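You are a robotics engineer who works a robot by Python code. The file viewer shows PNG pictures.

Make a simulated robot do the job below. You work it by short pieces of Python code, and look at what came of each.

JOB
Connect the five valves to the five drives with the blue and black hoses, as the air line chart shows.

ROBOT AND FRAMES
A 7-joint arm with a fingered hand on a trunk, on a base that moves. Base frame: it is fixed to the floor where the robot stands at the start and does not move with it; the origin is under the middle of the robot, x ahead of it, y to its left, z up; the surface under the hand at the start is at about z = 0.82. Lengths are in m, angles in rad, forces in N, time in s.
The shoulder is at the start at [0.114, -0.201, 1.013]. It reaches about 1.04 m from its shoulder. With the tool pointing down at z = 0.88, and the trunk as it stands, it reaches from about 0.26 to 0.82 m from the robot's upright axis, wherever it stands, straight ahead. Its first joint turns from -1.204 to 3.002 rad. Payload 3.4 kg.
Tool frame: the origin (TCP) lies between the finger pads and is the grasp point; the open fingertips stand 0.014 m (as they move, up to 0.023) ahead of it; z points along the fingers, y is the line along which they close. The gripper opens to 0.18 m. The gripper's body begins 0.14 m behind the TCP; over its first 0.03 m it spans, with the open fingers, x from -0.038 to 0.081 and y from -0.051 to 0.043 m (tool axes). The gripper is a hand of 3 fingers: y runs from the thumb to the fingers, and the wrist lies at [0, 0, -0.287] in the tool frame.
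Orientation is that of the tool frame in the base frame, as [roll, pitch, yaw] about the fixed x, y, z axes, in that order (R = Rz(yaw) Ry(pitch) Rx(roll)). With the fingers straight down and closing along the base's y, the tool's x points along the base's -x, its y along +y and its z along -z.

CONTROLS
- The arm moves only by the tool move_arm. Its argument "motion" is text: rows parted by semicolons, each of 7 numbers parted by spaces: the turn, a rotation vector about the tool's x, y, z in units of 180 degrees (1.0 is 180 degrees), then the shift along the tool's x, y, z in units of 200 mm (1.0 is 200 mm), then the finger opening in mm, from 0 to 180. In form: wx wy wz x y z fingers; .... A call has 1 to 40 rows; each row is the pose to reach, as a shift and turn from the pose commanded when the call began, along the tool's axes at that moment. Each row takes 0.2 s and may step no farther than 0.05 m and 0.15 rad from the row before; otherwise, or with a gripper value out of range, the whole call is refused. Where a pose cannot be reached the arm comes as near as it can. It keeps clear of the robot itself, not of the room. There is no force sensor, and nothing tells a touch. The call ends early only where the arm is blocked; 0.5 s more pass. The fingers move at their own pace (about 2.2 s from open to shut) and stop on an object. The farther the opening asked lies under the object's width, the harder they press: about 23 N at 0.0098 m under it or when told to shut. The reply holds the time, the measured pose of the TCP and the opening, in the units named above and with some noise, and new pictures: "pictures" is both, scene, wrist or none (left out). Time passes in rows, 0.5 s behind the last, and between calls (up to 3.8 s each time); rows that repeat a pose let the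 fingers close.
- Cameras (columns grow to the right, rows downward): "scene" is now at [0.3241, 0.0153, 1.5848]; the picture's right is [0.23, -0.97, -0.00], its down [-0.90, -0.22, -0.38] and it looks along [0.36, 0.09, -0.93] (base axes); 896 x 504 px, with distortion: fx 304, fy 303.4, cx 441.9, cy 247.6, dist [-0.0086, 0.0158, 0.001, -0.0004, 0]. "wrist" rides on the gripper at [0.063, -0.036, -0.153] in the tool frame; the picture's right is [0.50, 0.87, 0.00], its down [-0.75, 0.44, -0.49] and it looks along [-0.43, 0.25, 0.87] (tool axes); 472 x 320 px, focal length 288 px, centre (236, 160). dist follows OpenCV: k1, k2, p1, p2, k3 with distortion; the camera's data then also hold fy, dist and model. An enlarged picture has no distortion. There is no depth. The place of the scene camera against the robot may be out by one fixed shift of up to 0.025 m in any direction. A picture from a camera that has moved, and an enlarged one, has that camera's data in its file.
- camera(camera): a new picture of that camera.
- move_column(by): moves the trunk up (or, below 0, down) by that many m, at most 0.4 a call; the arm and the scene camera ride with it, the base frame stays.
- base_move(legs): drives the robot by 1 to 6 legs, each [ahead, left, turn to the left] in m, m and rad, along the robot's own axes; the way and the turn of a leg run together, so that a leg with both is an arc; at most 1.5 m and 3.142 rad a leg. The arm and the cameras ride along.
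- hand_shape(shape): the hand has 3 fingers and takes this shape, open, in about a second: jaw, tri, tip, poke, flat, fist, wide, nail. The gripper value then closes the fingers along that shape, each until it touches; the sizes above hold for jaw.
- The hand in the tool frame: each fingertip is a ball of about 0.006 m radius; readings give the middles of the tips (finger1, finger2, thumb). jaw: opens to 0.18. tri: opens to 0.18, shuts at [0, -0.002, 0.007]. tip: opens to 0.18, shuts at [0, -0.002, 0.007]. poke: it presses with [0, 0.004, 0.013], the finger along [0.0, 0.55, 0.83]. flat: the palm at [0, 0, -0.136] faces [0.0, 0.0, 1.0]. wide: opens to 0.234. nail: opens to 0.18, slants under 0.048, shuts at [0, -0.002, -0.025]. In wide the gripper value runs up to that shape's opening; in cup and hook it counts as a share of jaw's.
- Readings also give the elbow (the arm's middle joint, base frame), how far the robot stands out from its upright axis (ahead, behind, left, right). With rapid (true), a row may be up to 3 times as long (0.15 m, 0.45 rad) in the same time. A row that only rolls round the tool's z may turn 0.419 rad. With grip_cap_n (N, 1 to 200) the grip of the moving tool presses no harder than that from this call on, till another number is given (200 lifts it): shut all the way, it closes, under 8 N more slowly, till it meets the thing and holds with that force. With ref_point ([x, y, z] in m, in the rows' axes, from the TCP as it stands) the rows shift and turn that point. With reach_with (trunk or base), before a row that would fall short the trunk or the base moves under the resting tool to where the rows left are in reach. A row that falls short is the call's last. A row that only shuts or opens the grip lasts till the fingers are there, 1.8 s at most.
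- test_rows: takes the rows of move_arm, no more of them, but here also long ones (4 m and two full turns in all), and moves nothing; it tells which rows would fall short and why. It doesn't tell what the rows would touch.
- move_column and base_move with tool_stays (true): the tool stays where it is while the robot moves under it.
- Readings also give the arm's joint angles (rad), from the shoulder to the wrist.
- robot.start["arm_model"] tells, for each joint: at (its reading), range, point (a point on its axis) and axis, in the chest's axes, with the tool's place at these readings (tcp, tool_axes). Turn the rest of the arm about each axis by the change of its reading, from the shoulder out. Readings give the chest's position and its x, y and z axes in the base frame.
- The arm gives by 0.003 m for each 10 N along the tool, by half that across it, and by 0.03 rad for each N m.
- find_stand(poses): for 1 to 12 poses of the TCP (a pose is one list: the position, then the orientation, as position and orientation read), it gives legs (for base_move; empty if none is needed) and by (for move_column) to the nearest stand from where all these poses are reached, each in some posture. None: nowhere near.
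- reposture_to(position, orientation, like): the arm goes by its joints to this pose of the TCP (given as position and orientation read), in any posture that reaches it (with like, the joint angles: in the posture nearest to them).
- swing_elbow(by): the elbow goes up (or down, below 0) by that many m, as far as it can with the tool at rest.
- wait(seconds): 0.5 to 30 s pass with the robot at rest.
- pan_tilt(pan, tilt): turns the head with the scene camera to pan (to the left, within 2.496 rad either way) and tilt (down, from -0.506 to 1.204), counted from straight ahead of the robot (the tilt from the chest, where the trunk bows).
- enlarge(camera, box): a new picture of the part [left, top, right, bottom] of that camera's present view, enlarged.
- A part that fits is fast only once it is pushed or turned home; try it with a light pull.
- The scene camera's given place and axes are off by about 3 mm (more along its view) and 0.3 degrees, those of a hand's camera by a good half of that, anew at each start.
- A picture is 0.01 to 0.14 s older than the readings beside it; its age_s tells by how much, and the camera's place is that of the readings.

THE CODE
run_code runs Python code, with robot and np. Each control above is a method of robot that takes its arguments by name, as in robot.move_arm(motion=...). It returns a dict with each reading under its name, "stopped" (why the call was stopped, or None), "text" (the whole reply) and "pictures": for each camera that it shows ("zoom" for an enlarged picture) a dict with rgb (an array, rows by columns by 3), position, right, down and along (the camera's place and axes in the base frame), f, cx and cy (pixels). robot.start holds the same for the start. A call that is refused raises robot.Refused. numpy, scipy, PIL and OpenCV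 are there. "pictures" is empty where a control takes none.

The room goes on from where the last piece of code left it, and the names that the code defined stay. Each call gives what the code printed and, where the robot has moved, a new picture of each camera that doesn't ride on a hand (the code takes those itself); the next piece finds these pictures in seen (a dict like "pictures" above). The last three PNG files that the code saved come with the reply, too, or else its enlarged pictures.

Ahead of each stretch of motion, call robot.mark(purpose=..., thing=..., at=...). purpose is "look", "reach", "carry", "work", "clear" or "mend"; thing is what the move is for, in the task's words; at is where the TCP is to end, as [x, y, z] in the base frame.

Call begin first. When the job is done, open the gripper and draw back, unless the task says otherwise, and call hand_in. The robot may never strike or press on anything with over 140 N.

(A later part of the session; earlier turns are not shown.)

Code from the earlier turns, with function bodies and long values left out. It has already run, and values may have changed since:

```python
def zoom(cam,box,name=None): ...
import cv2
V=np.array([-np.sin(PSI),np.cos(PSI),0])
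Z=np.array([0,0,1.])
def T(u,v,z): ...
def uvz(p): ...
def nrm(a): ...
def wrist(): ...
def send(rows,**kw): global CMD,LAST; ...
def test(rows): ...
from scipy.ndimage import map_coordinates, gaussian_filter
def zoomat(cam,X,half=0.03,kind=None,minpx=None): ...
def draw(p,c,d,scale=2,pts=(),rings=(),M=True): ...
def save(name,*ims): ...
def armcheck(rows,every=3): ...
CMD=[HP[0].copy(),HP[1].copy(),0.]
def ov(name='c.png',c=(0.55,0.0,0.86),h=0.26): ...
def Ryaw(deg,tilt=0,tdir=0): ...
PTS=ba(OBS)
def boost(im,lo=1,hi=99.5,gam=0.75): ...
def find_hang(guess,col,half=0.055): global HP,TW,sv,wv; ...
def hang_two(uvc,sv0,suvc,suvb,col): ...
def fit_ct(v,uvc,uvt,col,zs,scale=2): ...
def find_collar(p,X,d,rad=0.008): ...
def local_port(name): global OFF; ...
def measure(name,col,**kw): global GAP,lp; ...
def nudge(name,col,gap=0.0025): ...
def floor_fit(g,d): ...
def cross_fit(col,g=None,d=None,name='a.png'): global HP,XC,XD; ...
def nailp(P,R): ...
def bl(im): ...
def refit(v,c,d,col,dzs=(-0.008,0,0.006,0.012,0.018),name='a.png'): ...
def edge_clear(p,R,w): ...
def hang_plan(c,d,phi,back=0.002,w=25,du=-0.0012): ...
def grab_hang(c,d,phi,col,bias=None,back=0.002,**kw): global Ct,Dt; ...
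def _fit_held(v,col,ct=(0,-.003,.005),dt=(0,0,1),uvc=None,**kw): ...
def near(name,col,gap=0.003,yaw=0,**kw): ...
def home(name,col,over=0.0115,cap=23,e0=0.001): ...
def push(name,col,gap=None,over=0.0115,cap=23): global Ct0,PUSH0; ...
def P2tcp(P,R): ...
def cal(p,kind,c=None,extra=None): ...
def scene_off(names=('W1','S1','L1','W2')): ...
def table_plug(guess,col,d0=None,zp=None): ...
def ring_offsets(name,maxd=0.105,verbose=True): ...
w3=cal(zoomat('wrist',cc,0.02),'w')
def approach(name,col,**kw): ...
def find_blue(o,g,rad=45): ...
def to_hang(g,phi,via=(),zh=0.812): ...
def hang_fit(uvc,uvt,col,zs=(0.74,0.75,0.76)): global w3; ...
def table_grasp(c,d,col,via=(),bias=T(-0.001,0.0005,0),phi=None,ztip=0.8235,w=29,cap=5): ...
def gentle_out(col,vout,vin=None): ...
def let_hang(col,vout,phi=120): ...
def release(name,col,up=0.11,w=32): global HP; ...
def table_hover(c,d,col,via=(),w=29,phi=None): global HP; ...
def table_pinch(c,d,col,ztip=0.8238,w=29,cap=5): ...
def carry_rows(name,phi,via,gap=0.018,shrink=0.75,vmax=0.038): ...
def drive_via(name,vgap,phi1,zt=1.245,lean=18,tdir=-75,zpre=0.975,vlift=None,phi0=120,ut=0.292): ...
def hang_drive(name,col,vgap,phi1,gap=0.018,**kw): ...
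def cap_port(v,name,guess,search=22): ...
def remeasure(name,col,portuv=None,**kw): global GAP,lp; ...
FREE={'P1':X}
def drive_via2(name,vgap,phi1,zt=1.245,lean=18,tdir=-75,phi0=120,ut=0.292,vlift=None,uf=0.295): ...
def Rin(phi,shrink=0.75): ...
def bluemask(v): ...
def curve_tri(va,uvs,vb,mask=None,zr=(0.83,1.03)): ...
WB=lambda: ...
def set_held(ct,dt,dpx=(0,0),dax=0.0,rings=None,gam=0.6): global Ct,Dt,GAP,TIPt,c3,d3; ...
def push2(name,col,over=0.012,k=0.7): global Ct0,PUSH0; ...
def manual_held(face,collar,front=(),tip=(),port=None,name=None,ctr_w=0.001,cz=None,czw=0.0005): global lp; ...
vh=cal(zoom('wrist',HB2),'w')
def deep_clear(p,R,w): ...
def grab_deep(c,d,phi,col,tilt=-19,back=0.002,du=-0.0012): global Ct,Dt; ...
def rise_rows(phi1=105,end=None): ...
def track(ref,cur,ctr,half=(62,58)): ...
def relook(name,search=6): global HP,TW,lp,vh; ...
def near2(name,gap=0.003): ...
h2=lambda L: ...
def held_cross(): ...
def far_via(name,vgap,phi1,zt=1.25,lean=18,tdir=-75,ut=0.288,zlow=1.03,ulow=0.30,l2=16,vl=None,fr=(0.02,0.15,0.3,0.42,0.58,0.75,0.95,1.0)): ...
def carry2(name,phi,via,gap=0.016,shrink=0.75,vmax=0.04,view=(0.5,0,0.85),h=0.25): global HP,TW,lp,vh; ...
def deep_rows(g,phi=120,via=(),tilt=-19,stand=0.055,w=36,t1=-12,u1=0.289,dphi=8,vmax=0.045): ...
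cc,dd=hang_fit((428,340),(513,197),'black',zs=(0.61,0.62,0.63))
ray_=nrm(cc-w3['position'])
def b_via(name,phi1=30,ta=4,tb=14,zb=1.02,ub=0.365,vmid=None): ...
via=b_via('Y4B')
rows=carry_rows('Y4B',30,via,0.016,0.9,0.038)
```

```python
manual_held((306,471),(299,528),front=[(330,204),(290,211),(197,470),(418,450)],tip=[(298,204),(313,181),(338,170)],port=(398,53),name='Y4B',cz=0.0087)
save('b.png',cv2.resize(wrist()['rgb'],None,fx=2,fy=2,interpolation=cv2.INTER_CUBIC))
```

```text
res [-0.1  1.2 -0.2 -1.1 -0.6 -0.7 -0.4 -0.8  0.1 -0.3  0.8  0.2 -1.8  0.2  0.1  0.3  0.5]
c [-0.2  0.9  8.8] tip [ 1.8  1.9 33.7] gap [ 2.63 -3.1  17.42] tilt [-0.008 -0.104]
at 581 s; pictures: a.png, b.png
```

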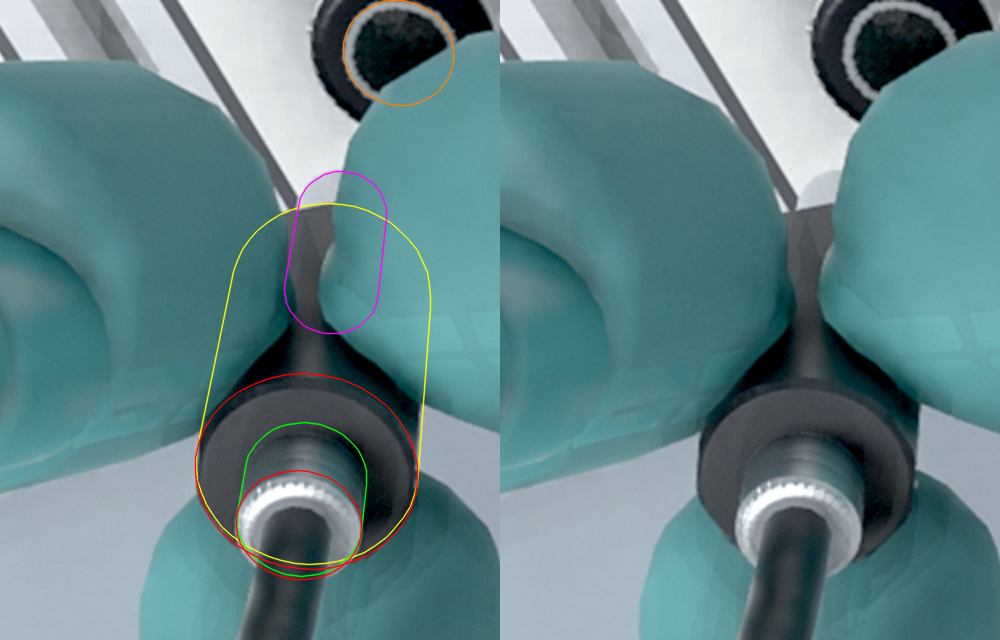

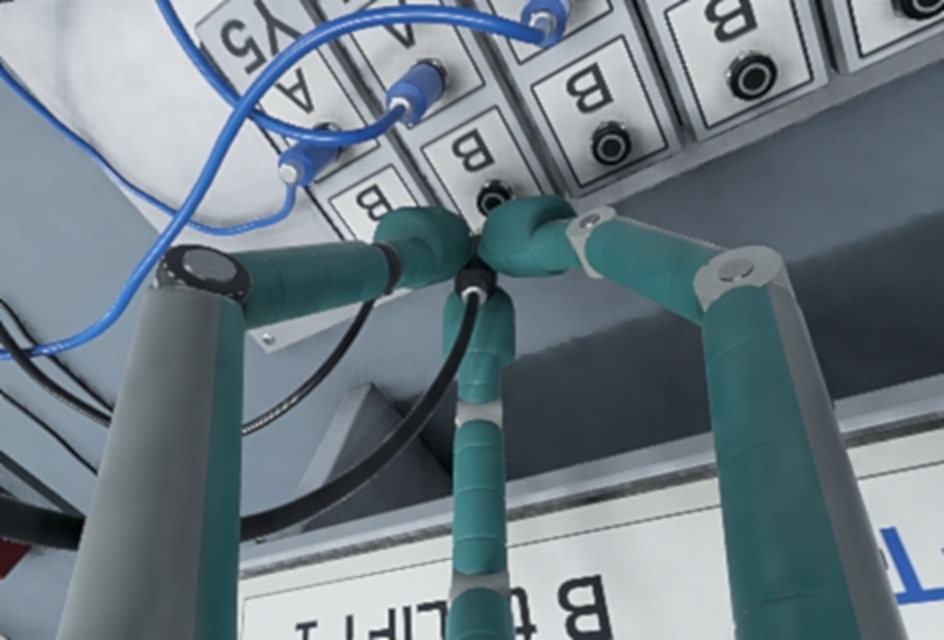

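```python
near2('Y4B',gap=0.003)
```

```text
t 581.9 uvz [ 0.7057 -0.1064  0.9156] err mm [-0.7 -0.3  1.7] rot [-0.002  0.002  0.004] w 0.0074 q [1.211, 0.469, -1.524, 1.101, 1.255, -1.372, 0.152] tips [[0.0085, 0.0025, 0.0075], [-0.0085, 0.0056, 0.0062], [0.0003, -0.0088, 0.0068]]
  shift px [0. 0.] 0.89
  rings {'Y3B': [0.44, -0.42], 'Y2B': [0.49, -0.54]}
  arc Y4B [-0.07  0.21  0.  ] q 20
  port px [349. 193.]
c [-0.2  0.9  8.8] tip [ 1.8  1.9 33.7] gap [-0.25 -0.11  3.27] tilt [-0.002  0.002]
at 582 s; pictures: scene, a.png
```

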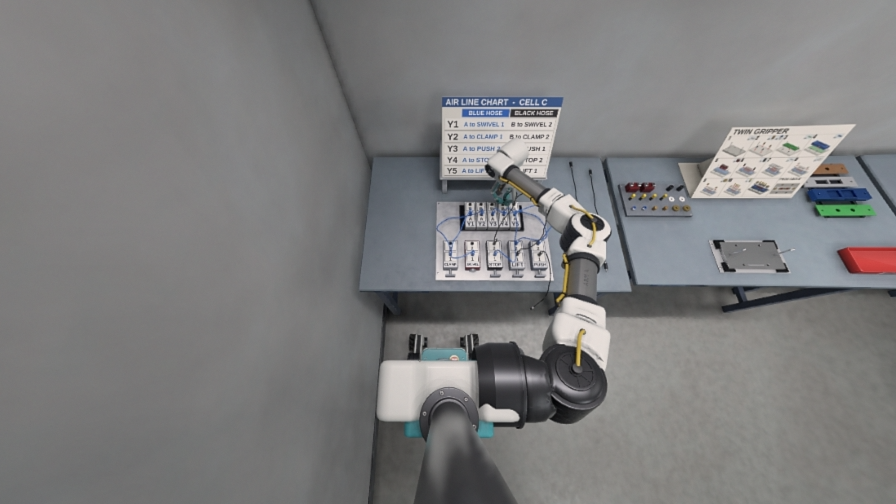

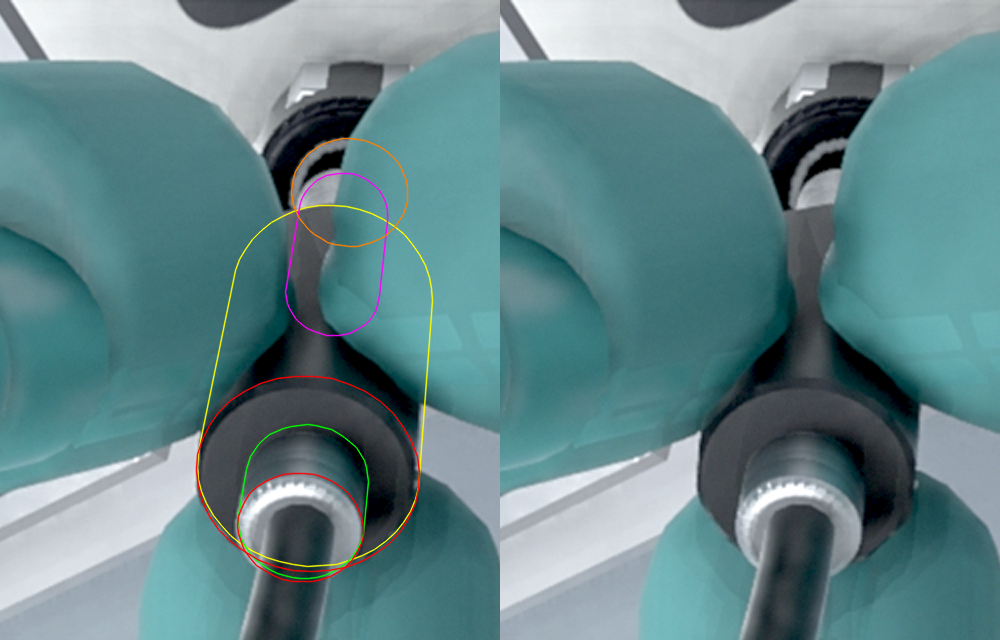

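```python
push2('Y4B','black')
```

```text
t 582.9 uvz [ 0.7067 -0.1054  0.9066] err mm [-0.   0.7  4. ] rot [-0.002  0.003  0.001] w 0.0075 q [1.199, 0.457, -1.524, 1.079, 1.248, -1.358, 0.147] tips [[0.0086, 0.0025, 0.0058], [-0.0085, 0.0056, 0.0062], [0.0003, -0.0088, 0.0068]]
  blocked by mm 3.1
t 584.3 uvz [ 0.7067 -0.1058  0.8967] err mm [ 0.1  0.3 11.1] rot [-0.003 -0.003 -0.002] w 0.0103 q [1.183, 0.438, -1.524, 1.04, 1.237, -1.337, 0.136] tips [[0.0083, 0.0012, 0.0051], [-0.0075, 0.0075, 0.0059], [0.0003, -0.0072, 0.0049]]
  push mm 9.5 hand travel past entry 15.5
at 584 s; pictures: scene, b.png, a.png
```

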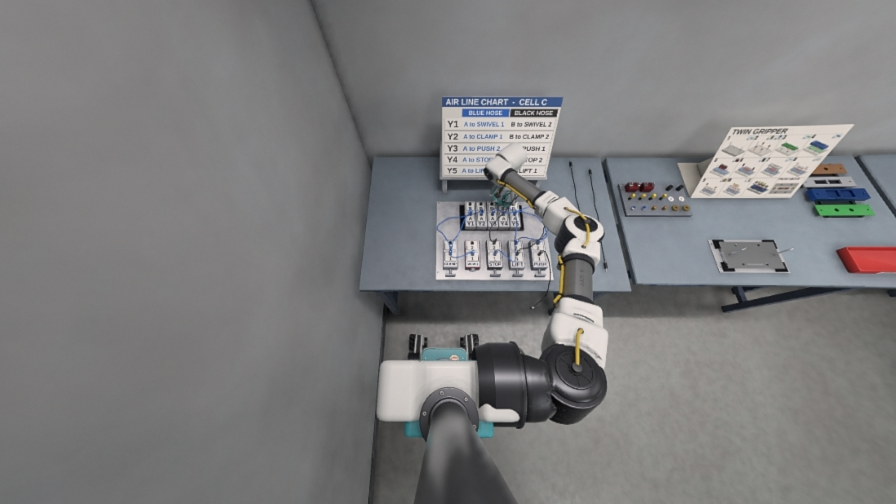

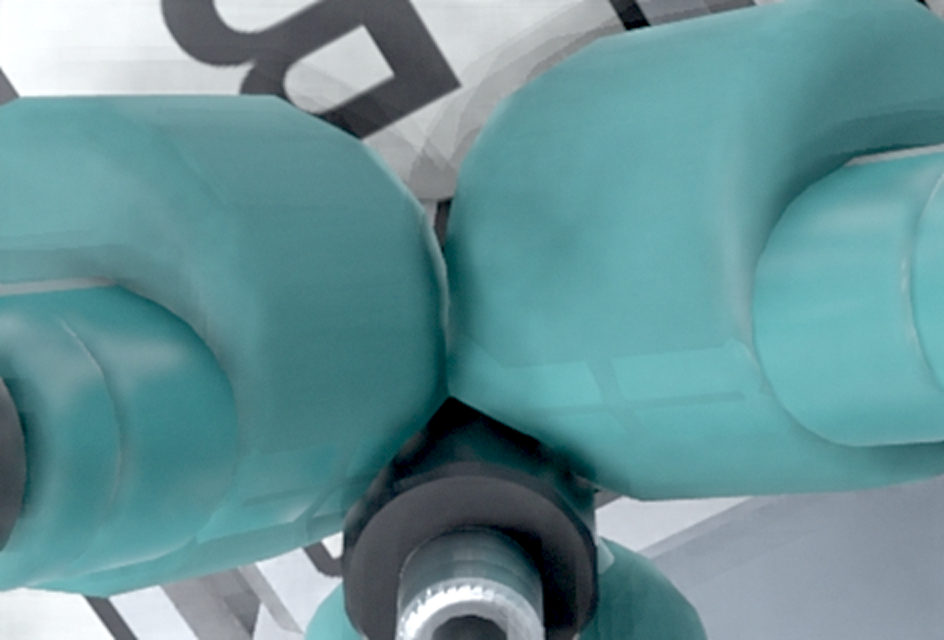

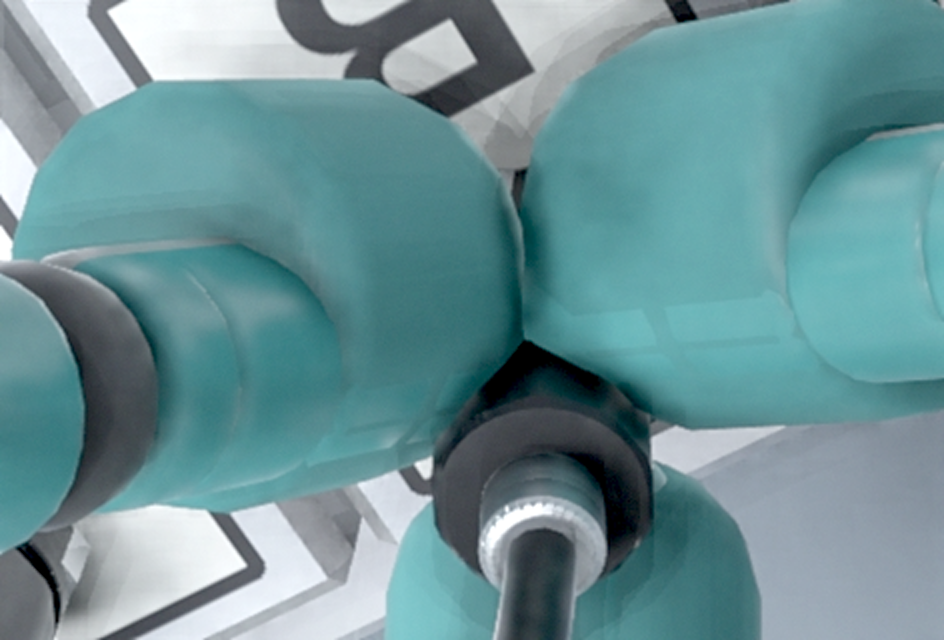

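```python
release('Y4B','black',up=0.17);o=ov('b.png',(0.55,-0.12,0.86),0.24)
```

```text
t 586.5 uvz [ 0.7062 -0.106   1.0578] err mm [-0.4  0.   2.2] rot [-0.002  0.003  0.001] w 0.0317 q [1.388, 0.562, -1.463, 1.306, 1.344, -1.593, 0.222] tips [[0.019, 0.0102, 0.007], [-0.0195, 0.0113, 0.0063], [-0.0004, -0.0227, 0.008]]
at 587 s; pictures: scene, a.png, b.png
```

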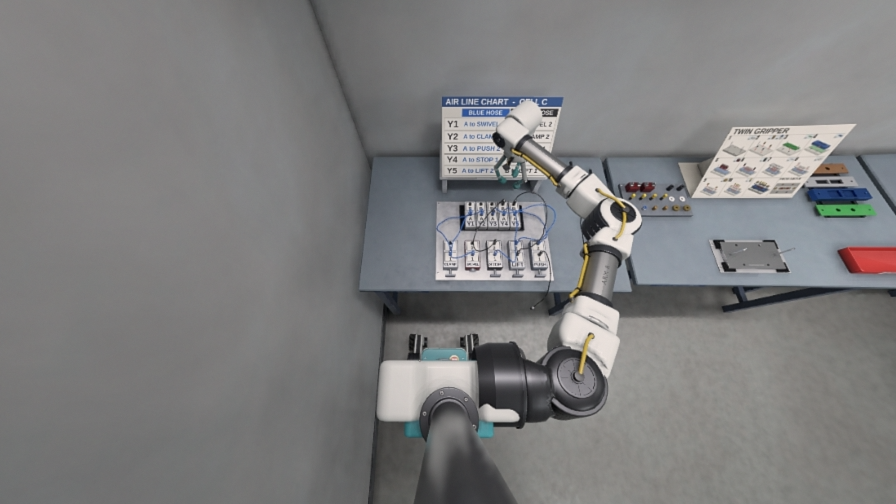

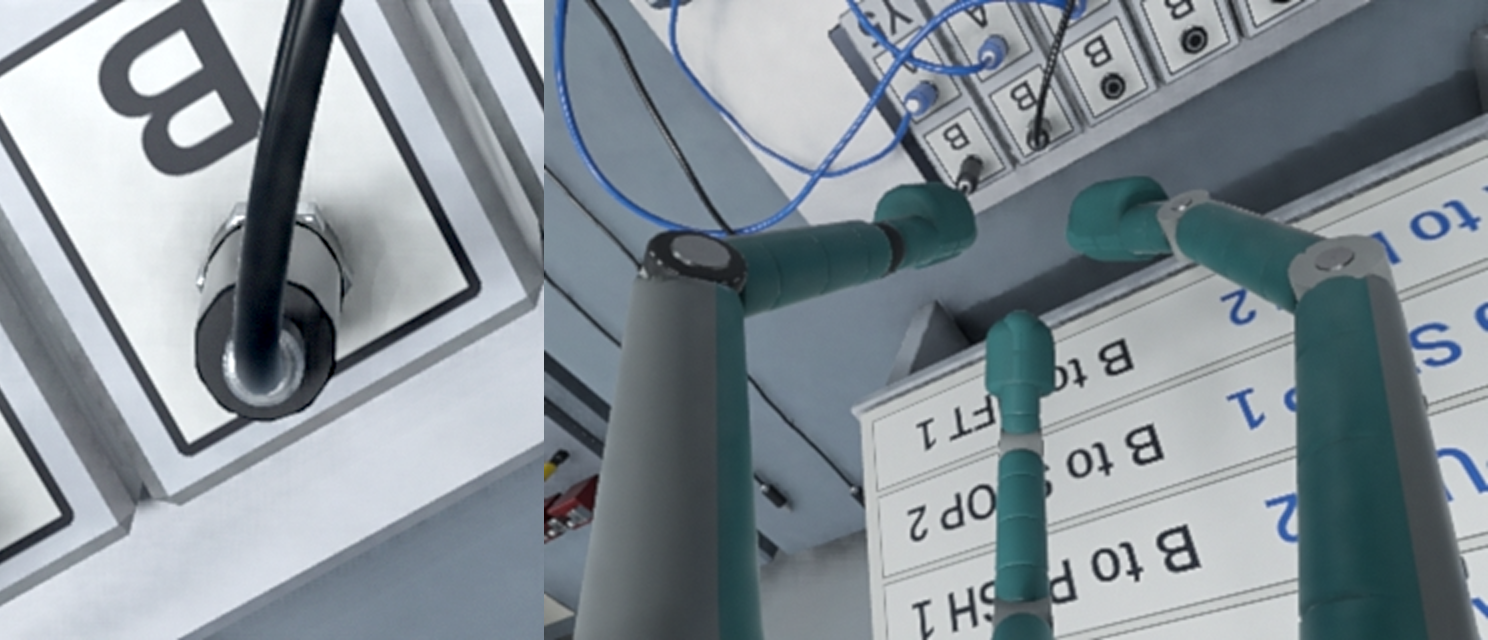

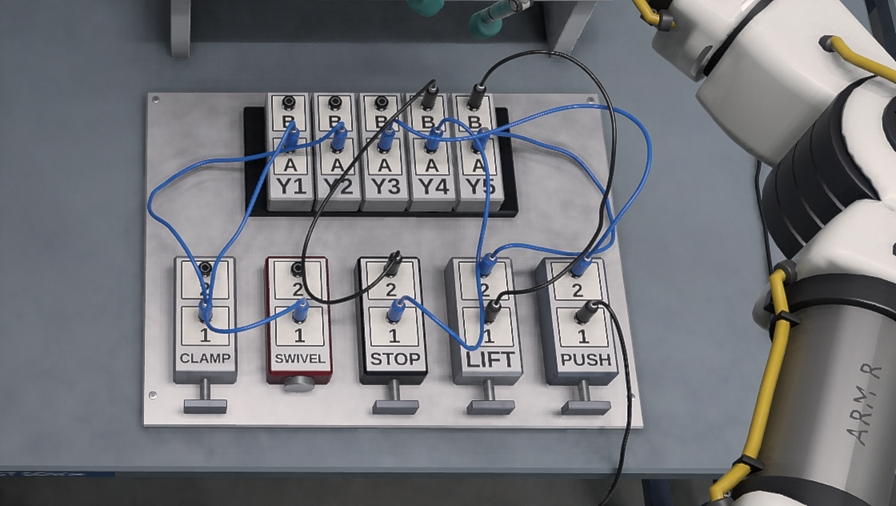

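```python
zw=cal(zoom('wrist',[200,0,330,88]),'w');zs=cal(zoomat('scene',T(0.62,-0.05,0.9),0.085),'s');print(uvz(zw['position']))
save('a.png',cv2.resize(zw['rgb'],None,fx=2,fy=2,interpolation=cv2.INTER_CUBIC));save('b.png',zs['rgb'])
x=zs['rgb'].astype(float);bm=(x.max(2)<55)
xw=zw['rgb'].astype(float);pts=[]
for y in range(5,230,20):
    row=gaussian_filter(xw.max(2),1.5)[y,150:260];pts.append((150+int(row.argmin()),y))
_=curve_tri(zw,pts,zs,mask=bm,zr=(0.9,1.05))
```

```text
[ 0.6395 -0.0573  1.2107]
(234, 5) [(np.float64(0.657), np.float64(-0.062), np.float64(0.928)), (np.float64(0.656), np.float64(-0.062), np.float64(0.941)), (np.float64(0.655), np.float64(-0.062), np.float64(0.956))]
(227, 25) [(np.float64(0.66), np.float64(-0.066), np.float64(0.931)), (np.float64(0.659), np.float64(-0.065), np.float64(0.941))]
(221, 45) [(np.float64(0.663), np.float64(-0.069), np.float64(0.932)), (np.float64(0.662), np.float64(-0.068), np.float64(0.943))]
(214, 65) [(np.float64(0.666), np.float64(-0.072), np.float64(0.933)), (np.float64(0.665), np.float64(-0.072), np.float64(0.945))]
(208, 85) [(np.float64(0.669), np.float64(-0.075), np.float64(0.935)), (np.float64(0.668), np.float64(-0.075), np.float64(0.944))]
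(202, 105) [(np.float64(0.672), np.float64(-0.079), np.float64(0.933)), (np.float64(0.671), np.float64(-0.078), np.float64(0.945))]
(196, 125) [(np.float64(0.674), np.float64(-0.081), np.float64(0.944))]
(190, 145) [(np.float64(0.677), np.float64(-0.085), np.float64(0.941))]
(185, 165) [(np.float64(0.682), np.float64(-0.089), np.float64(0.931)), (np.float64(0.681), np.float64(-0.088), np.float64(0.941))]
(180, 185) [(np.float64(0.691), np.float64(-0.096), np.float64(0.903)), (np.float64(0.685), np.float64(-0.092), np.float64(0.939))]
(176, 205) [(np.float64(0.691), np.float64(-0.097), np.float64(0.923))]
(173, 225) [(np.float64(0.698), np.float64(-0.103), np.float64(0.907)), (np.float64(0.693), np.float64(-0.098), np.float64(0.936))]
at 587 s; pictures: a.png, b.png
```

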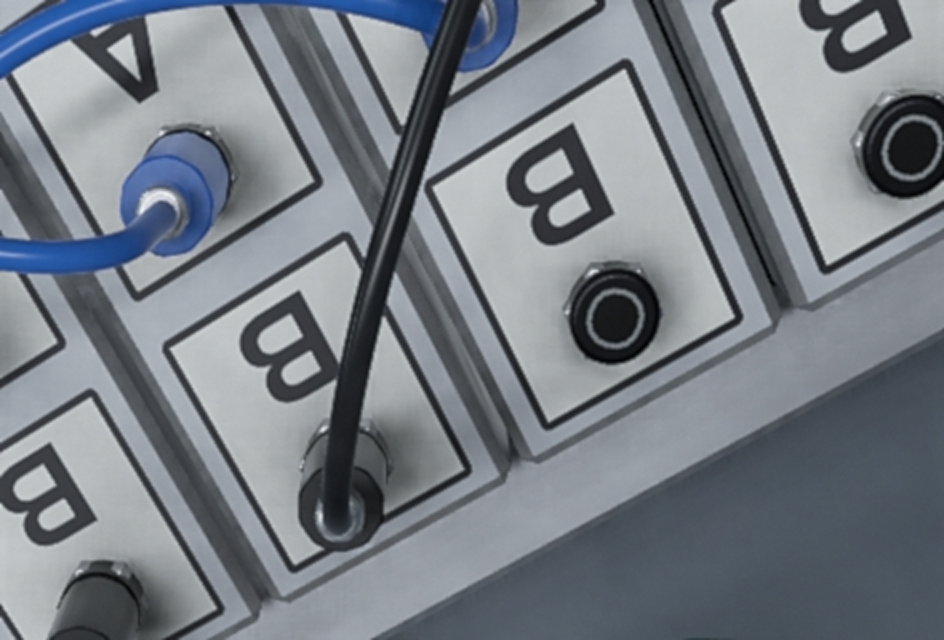

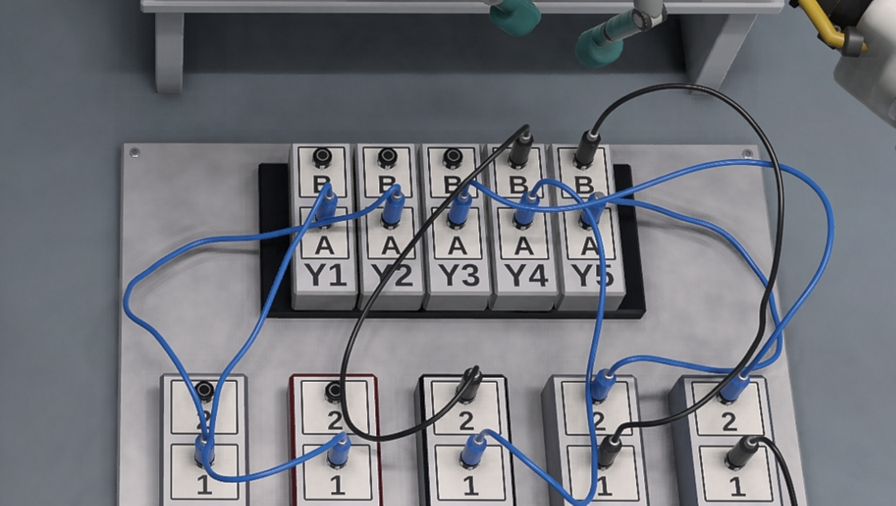

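```python
g=FREE['P1']-0.018*Z;s_=cal(zoomat('scene',g,0.03,minpx=25),'s');save('a.png',draw(s_,g,-Z,scale=1,M=False))
```

```text
at 587 s; pictures: a.png
```

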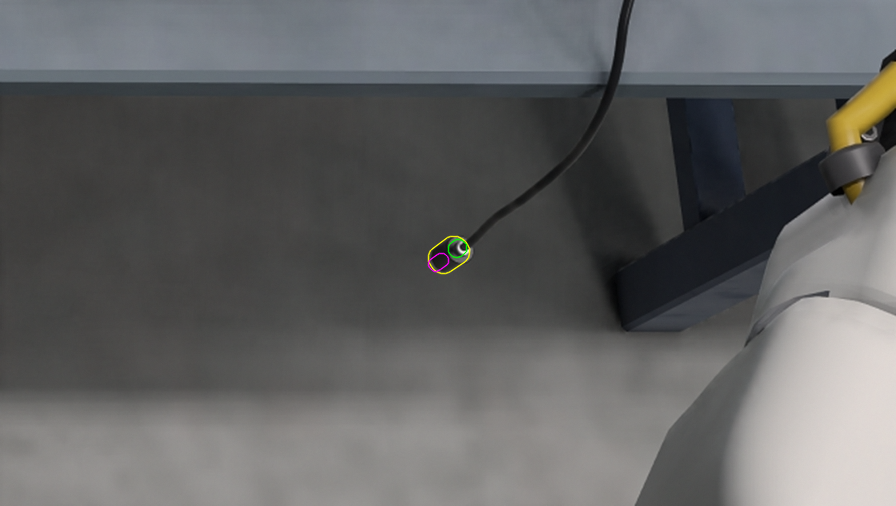

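```python
g=g-0.001*V
rows=deep_rows(g,via=[(T(0.56,-0.18,1.06),Ryaw(52,3),34),(T(0.40,-0.25,1.0),Ryaw(78,2),36),(T(0.316,-0.272,0.92),Ryaw(97,-3),36)],u1=0.288)
print(min(round(deep_clear(*x)*1e3) for x in rows))
if 'every row' in test(rows):
    robot.mark(purpose='reach',thing='black hose, free end (from PUSH 1)',at=[float(x) for x in g])
    send(rows);find_hang(g,'black',half=0.04)
```

```text
25
19 rows: every row is in reach
fingertips at the last pose, as now bent (base frame): [[0.318, -0.237, 0.617], [0.347, -0.214, 0.628], [0.352, -0.253, 0.627]]
t 591.8 uvz [ 0.3076 -0.2721  0.6316] err mm [0.5 1.1 3.4] rot [-0.001  0.006  0.003] w 0.0334 q [0.415, 1.103, -1.831, 1.492, -0.354, -0.424, -0.079] tips [[0.0199, 0.0118, 0.0067], [-0.0216, 0.0123, 0.0067], [0.0001, -0.0239, 0.0084]]
at 592 s; pictures: scene, a.png
```

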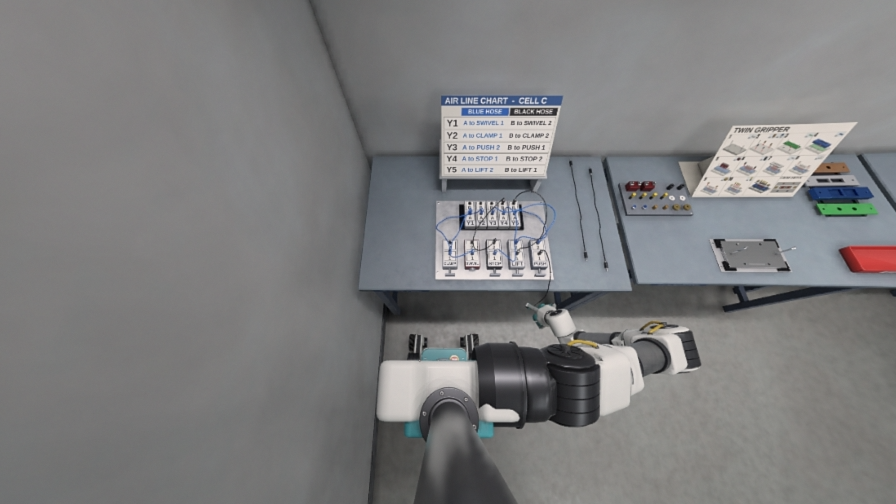

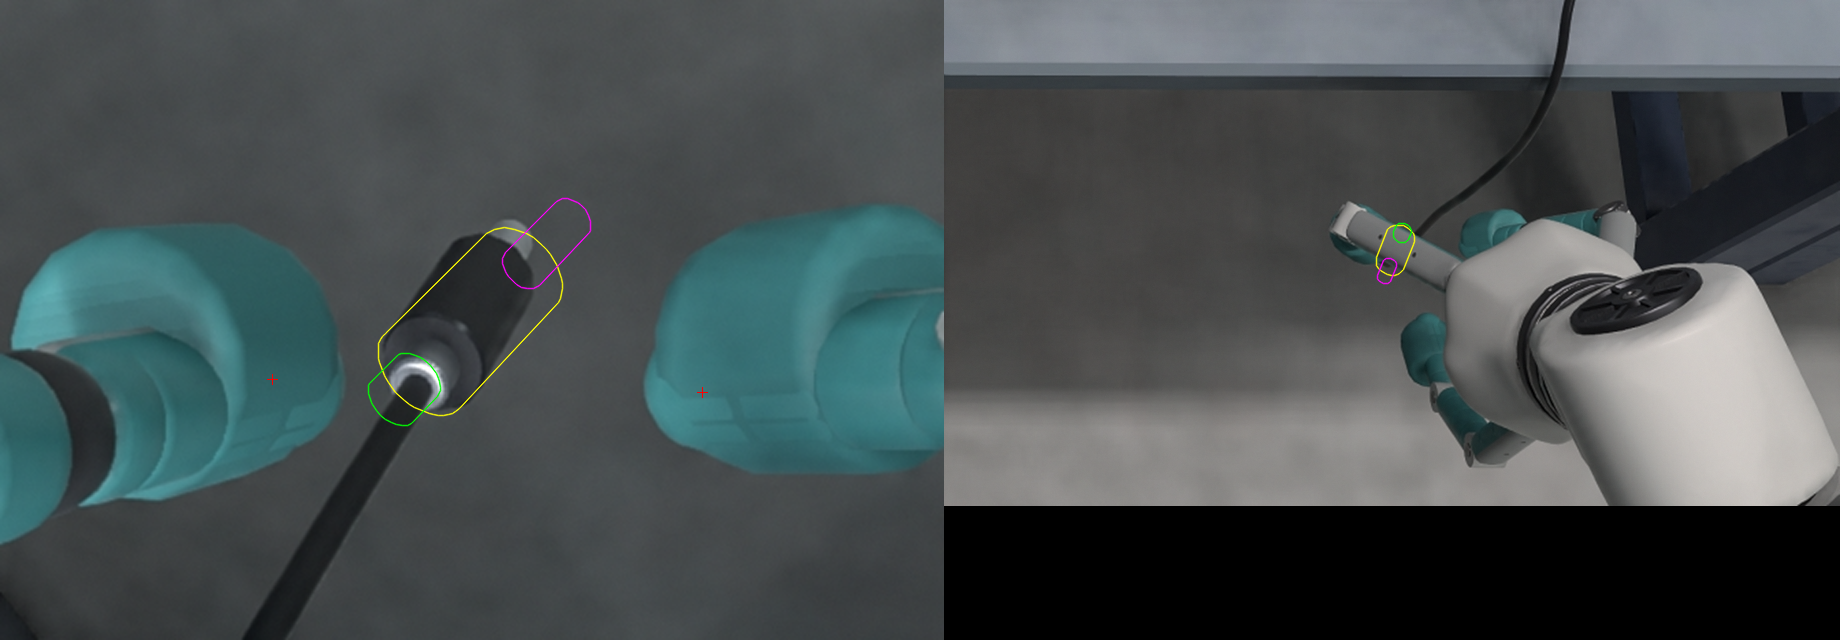

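```python
cc,dd=hang_fit((417,385),(511,238),'black',zs=(0.56,0.57,0.58));print(uvz(g))
```

```text
152 [ 0.3308 -0.2735  0.5692] [-0.0022  0.0144 -0.9999]
151 [ 0.3311 -0.2734  0.5687] [-0.0038  0.0136 -0.9999]
150 [ 0.3306 -0.2736  0.5695] [-0.0006  0.0154 -0.9999]
241 [ 0.3305 -0.2736  0.5698] [-0.0157  0.0082 -0.9998]
240 [ 0.3304 -0.2737  0.5698] [-0.0157  0.0082 -0.9998]
227 [ 0.3304 -0.2737  0.5699] [-0.0136  0.009  -0.9999]
259 [ 0.3294 -0.2743  0.5714] [ 0.0179  0.0263 -0.9995]
[ 0.3292 -0.2731  0.5696]
at 592 s; pictures: a.png
```

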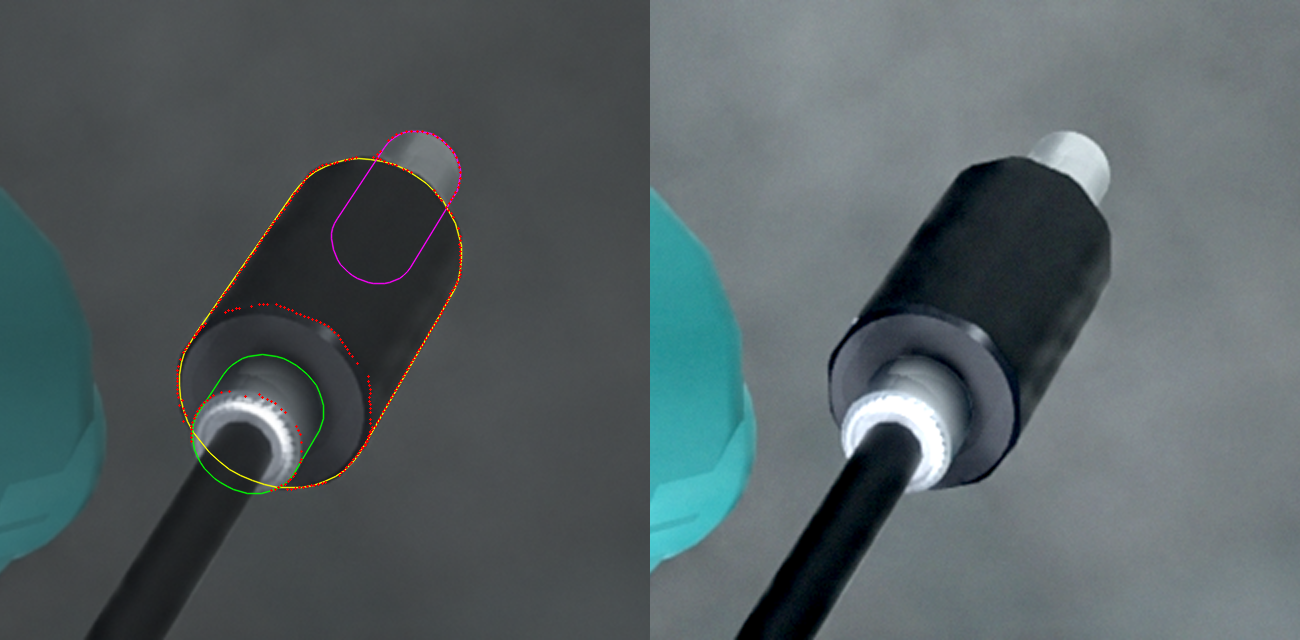

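```python
r=grab_deep(cc,dd,120,'black',tilt=-19,back=0.0)
```

```text
bias [0.2 0.4 2.5]
clear [28, 26, 26, 28, 28]
8 rows: every row is in reach
fingertips at the last pose, as now bent (base frame): [[0.335, -0.236, 0.565], [0.366, -0.212, 0.576], [0.371, -0.253, 0.575]]
t 594.8 uvz [ 0.3254 -0.2746  0.5796] err mm [-0.4 -0.1  3.6] rot [-0.001  0.006  0.003] w 0.0089 q [0.351, 0.965, -1.749, 1.243, -0.408, -0.312, -0.03] tips [[0.0097, 0.0051, 0.0075], [-0.0088, 0.0062, 0.0073], [-0.0001, -0.0104, 0.007]]
  front 25 stem 21 score 156 tip before stem [ 3.9  2.9 29.7]
  tool c [-0.5  0.3  5.3] d [0.1782 0.1031 0.9786] theta 11.9 tip [ 3.9  2.9 29.8] dist to fingers [10.6 10.3 10.8] axial [4.4 1.1 0.6]
at 595 s; pictures: scene, a.png
```

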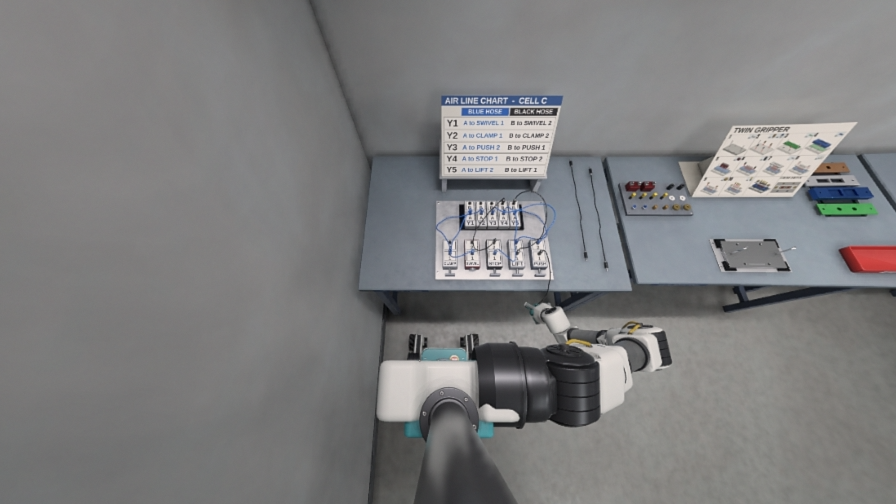

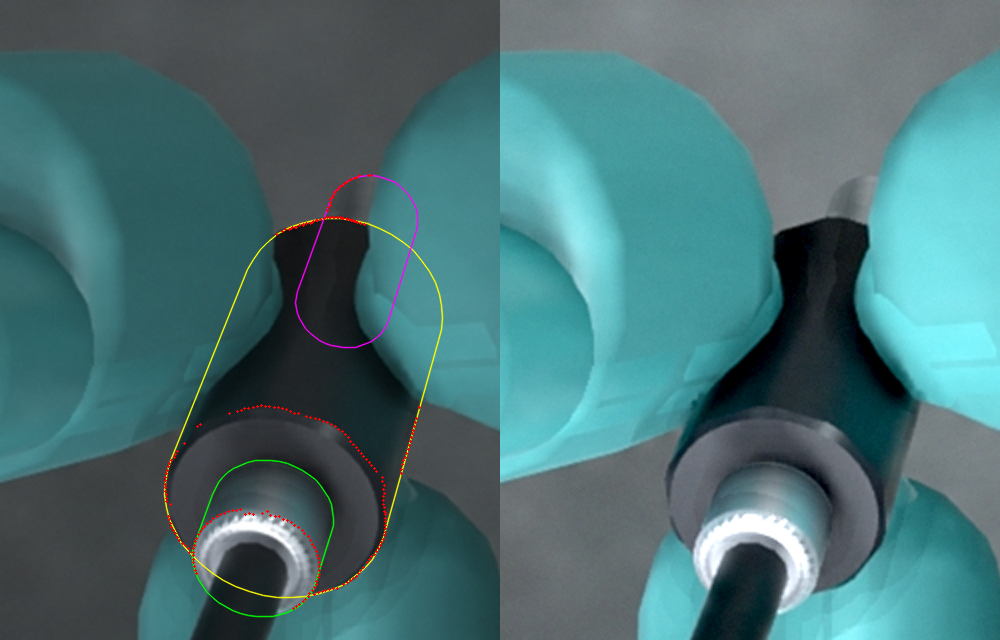

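```python
via=b_via('Y3B',ta=-1,tb=8,zb=1.03,ub=0.355);via[-1]=(T(0.706,-0.061,0.995),None);via[-2]=(T(0.635,-0.105,1.075),via[-2][1])
rows=carry_rows('Y3B',30,via,0.016,0.85,0.038);print([round(deep_clear(x[0],x[1],12)*1e3) for x in rows[:14]])
r=carry2('Y3B',30,via,gap=0.016,shrink=0.85,vmax=0.038,view=(0.6,-0.12,0.9),h=0.2)
```

```text
[31, 32, 34, 34, 33, 33, 34, 43, 64, 93, 124, 156, 186, 212]
29 rows: every row is in reach
fingertips at the last pose, as now bent (base frame): [[0.709, 0.035, 0.918], [0.72, 0.022, 0.92], [0.702, 0.019, 0.92]]
t 601.9 uvz [ 0.7088 -0.0584  0.9263] err mm [-0.7  1.4  1.7] rot [-0.006  0.002  0.005] w 0.0079 q [1.269, 0.349, -1.614, 1.066, 1.251, -1.435, 0.257] tips [[0.0085, 0.0043, 0.0055], [-0.0088, 0.0062, 0.0073], [0.0008, -0.0094, 0.0066]]
  shift px [-2.  2.] 0.57
  rings {'Y3B': [0.82, -1.12], 'Y2B': [0.95, -1.08], 'Y1B': [0.87, -1.11]}
  port px [360.  76.]
c [-0.7  0.2  5.3] tip [ 3.8  2.8 29.7] gap [ 2.89  2.38 18.99] tilt [-0.002  0.025]
at 602 s; pictures: scene, a.png, b.png
```

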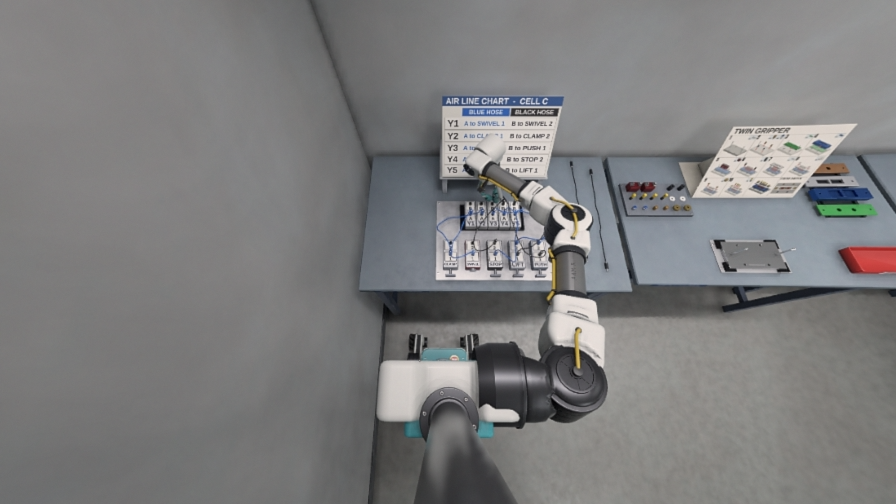

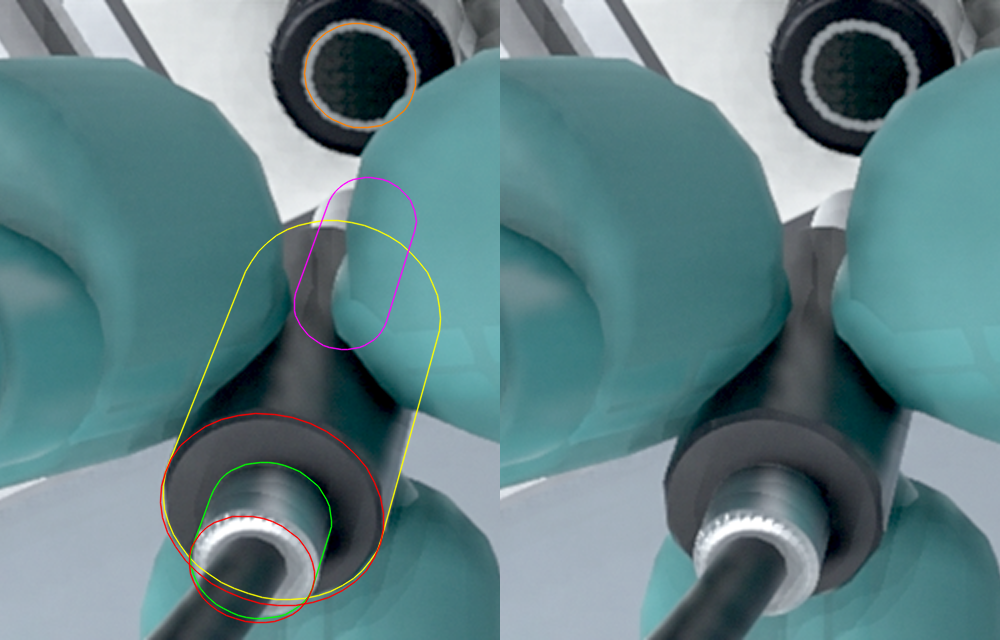

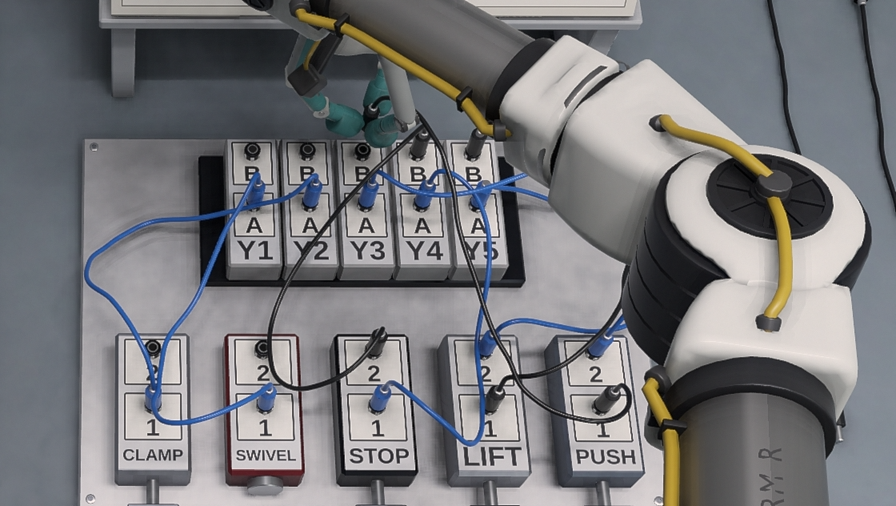

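```python
manual_held((274,505),(256,564),front=[(330,226),(345,228),(165,490),(408,425)],tip=[(312,220),(323,200),(346,189)],port=(360,76),name='Y3B',cz=0.0053)
im=boost(vh['rgb'],gam=0.5)[70:150,220:320];save('b.png',cv2.resize(im,None,fx=8,fy=8,interpolation=cv2.INTER_CUBIC))
```

```text
res [-0.2  0.8  0.5 -1.  -0.3 -0.4 -0.7 -0.7 -0.3  0.1  0.2 -0.8 -1.   0.   0.1  0.2  0.1]
c [-0.9  0.1  5.3] tip [ 2.4  2.4 30. ] gap [ 3.23  0.97 18.98] tilt [ 0.013 -0.021]
at 602 s; pictures: a.png, b.png
```

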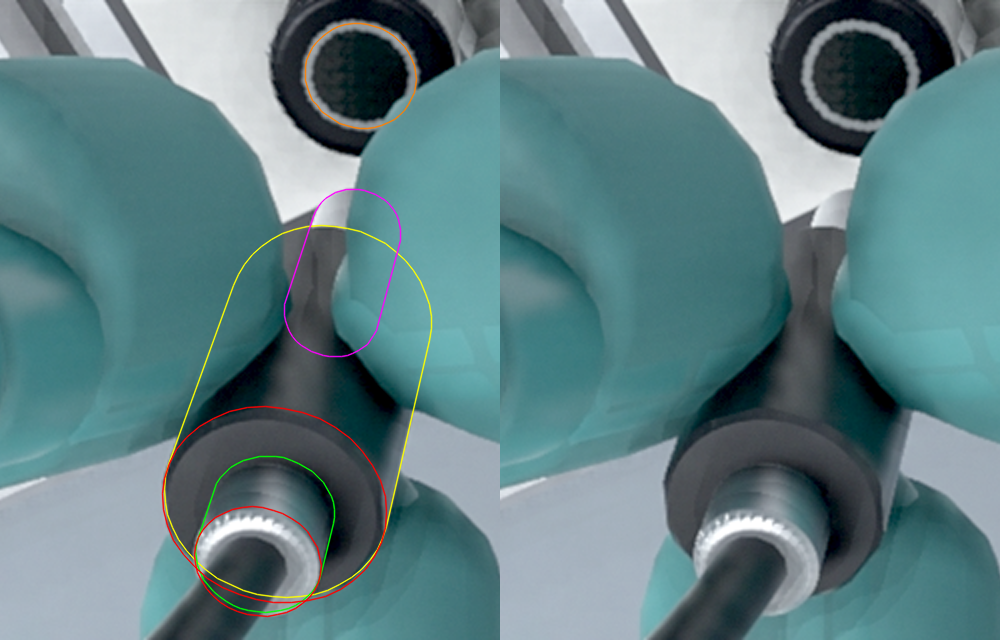

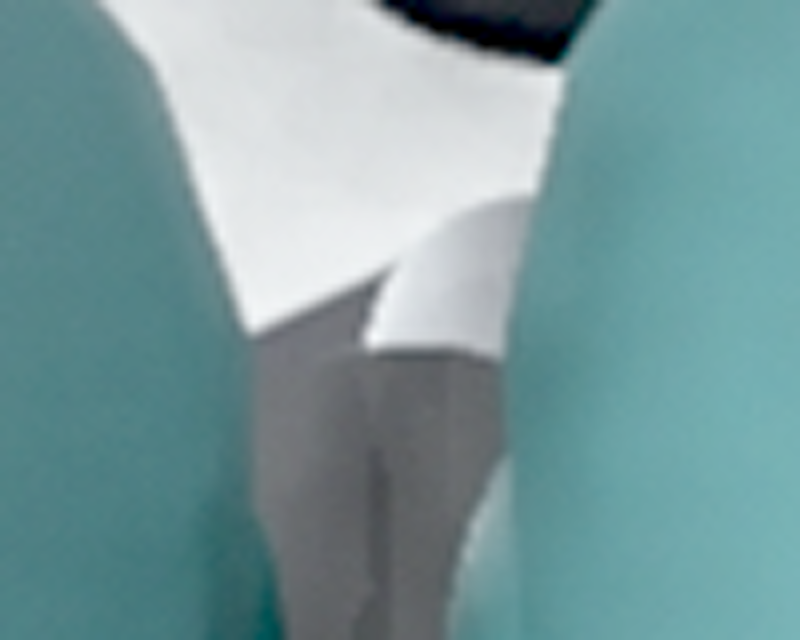

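```python
near2('Y3B',gap=0.003)
```

```text
t 603.1 uvz [ 0.7054 -0.0599  0.9107] err mm [-1.2  1.4  2. ] rot [-0.002  0.002  0.002] w 0.0077 q [1.244, 0.346, -1.604, 1.037, 1.26, -1.408, 0.229] tips [[0.0082, 0.0041, 0.0067], [-0.0088, 0.0062, 0.0073], [0.0008, -0.0094, 0.0066]]
  shift px [2. 2.] 0.84
  rings {'Y2B': [-0.57, -0.35], 'Y1B': [-0.63, -0.4]}
  arc Y3B [-0.1   0.12  0.  ] q 24
  port px [356. 225.]
c [-0.9  0.2  5.3] tip [ 2.4  2.6 30. ] gap [-0.41  0.66  1.81] tilt [-0.     0.006]
at 603 s; pictures: scene, a.png
```

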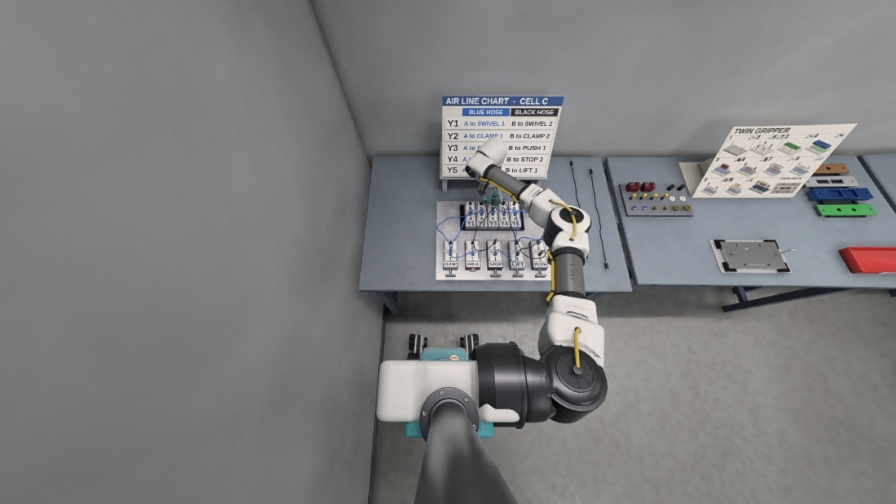

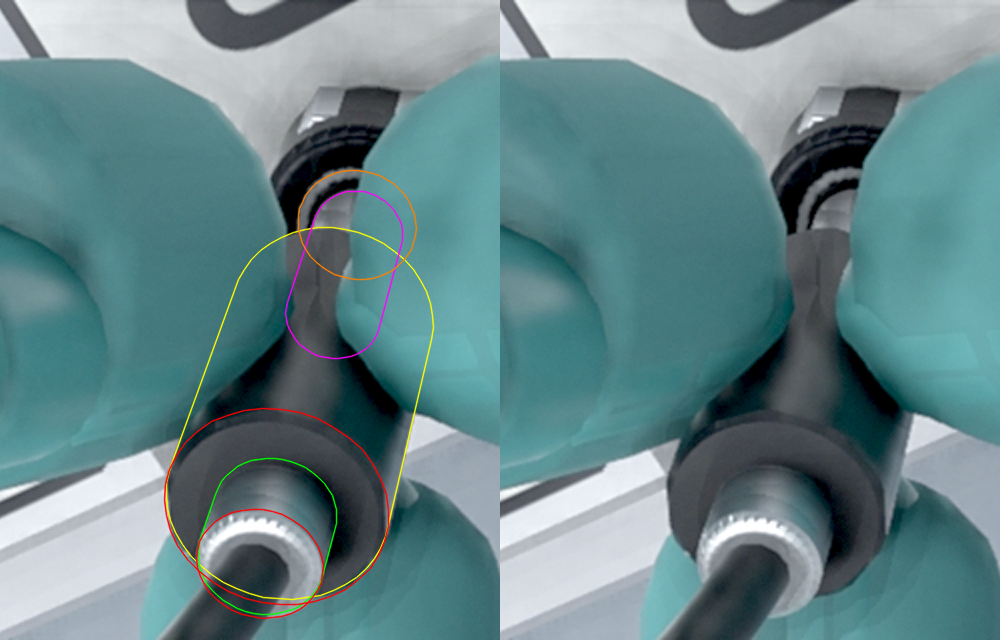

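```python
push2('Y3B','black',k=0.8)
```

```text
t 604.1 uvz [ 0.7063 -0.0607  0.9046] err mm [-0.6  1.2  5.7] rot [-0.002  0.001  0.002] w 0.0076 q [1.234, 0.335, -1.604, 1.012, 1.255, -1.396, 0.218] tips [[0.0078, 0.0041, 0.0062], [-0.0088, 0.0062, 0.0073], [0.0008, -0.0094, 0.0066]]
  blocked by mm 3.4
NOT ENTERED?
at 604 s; pictures: scene, b.png
```

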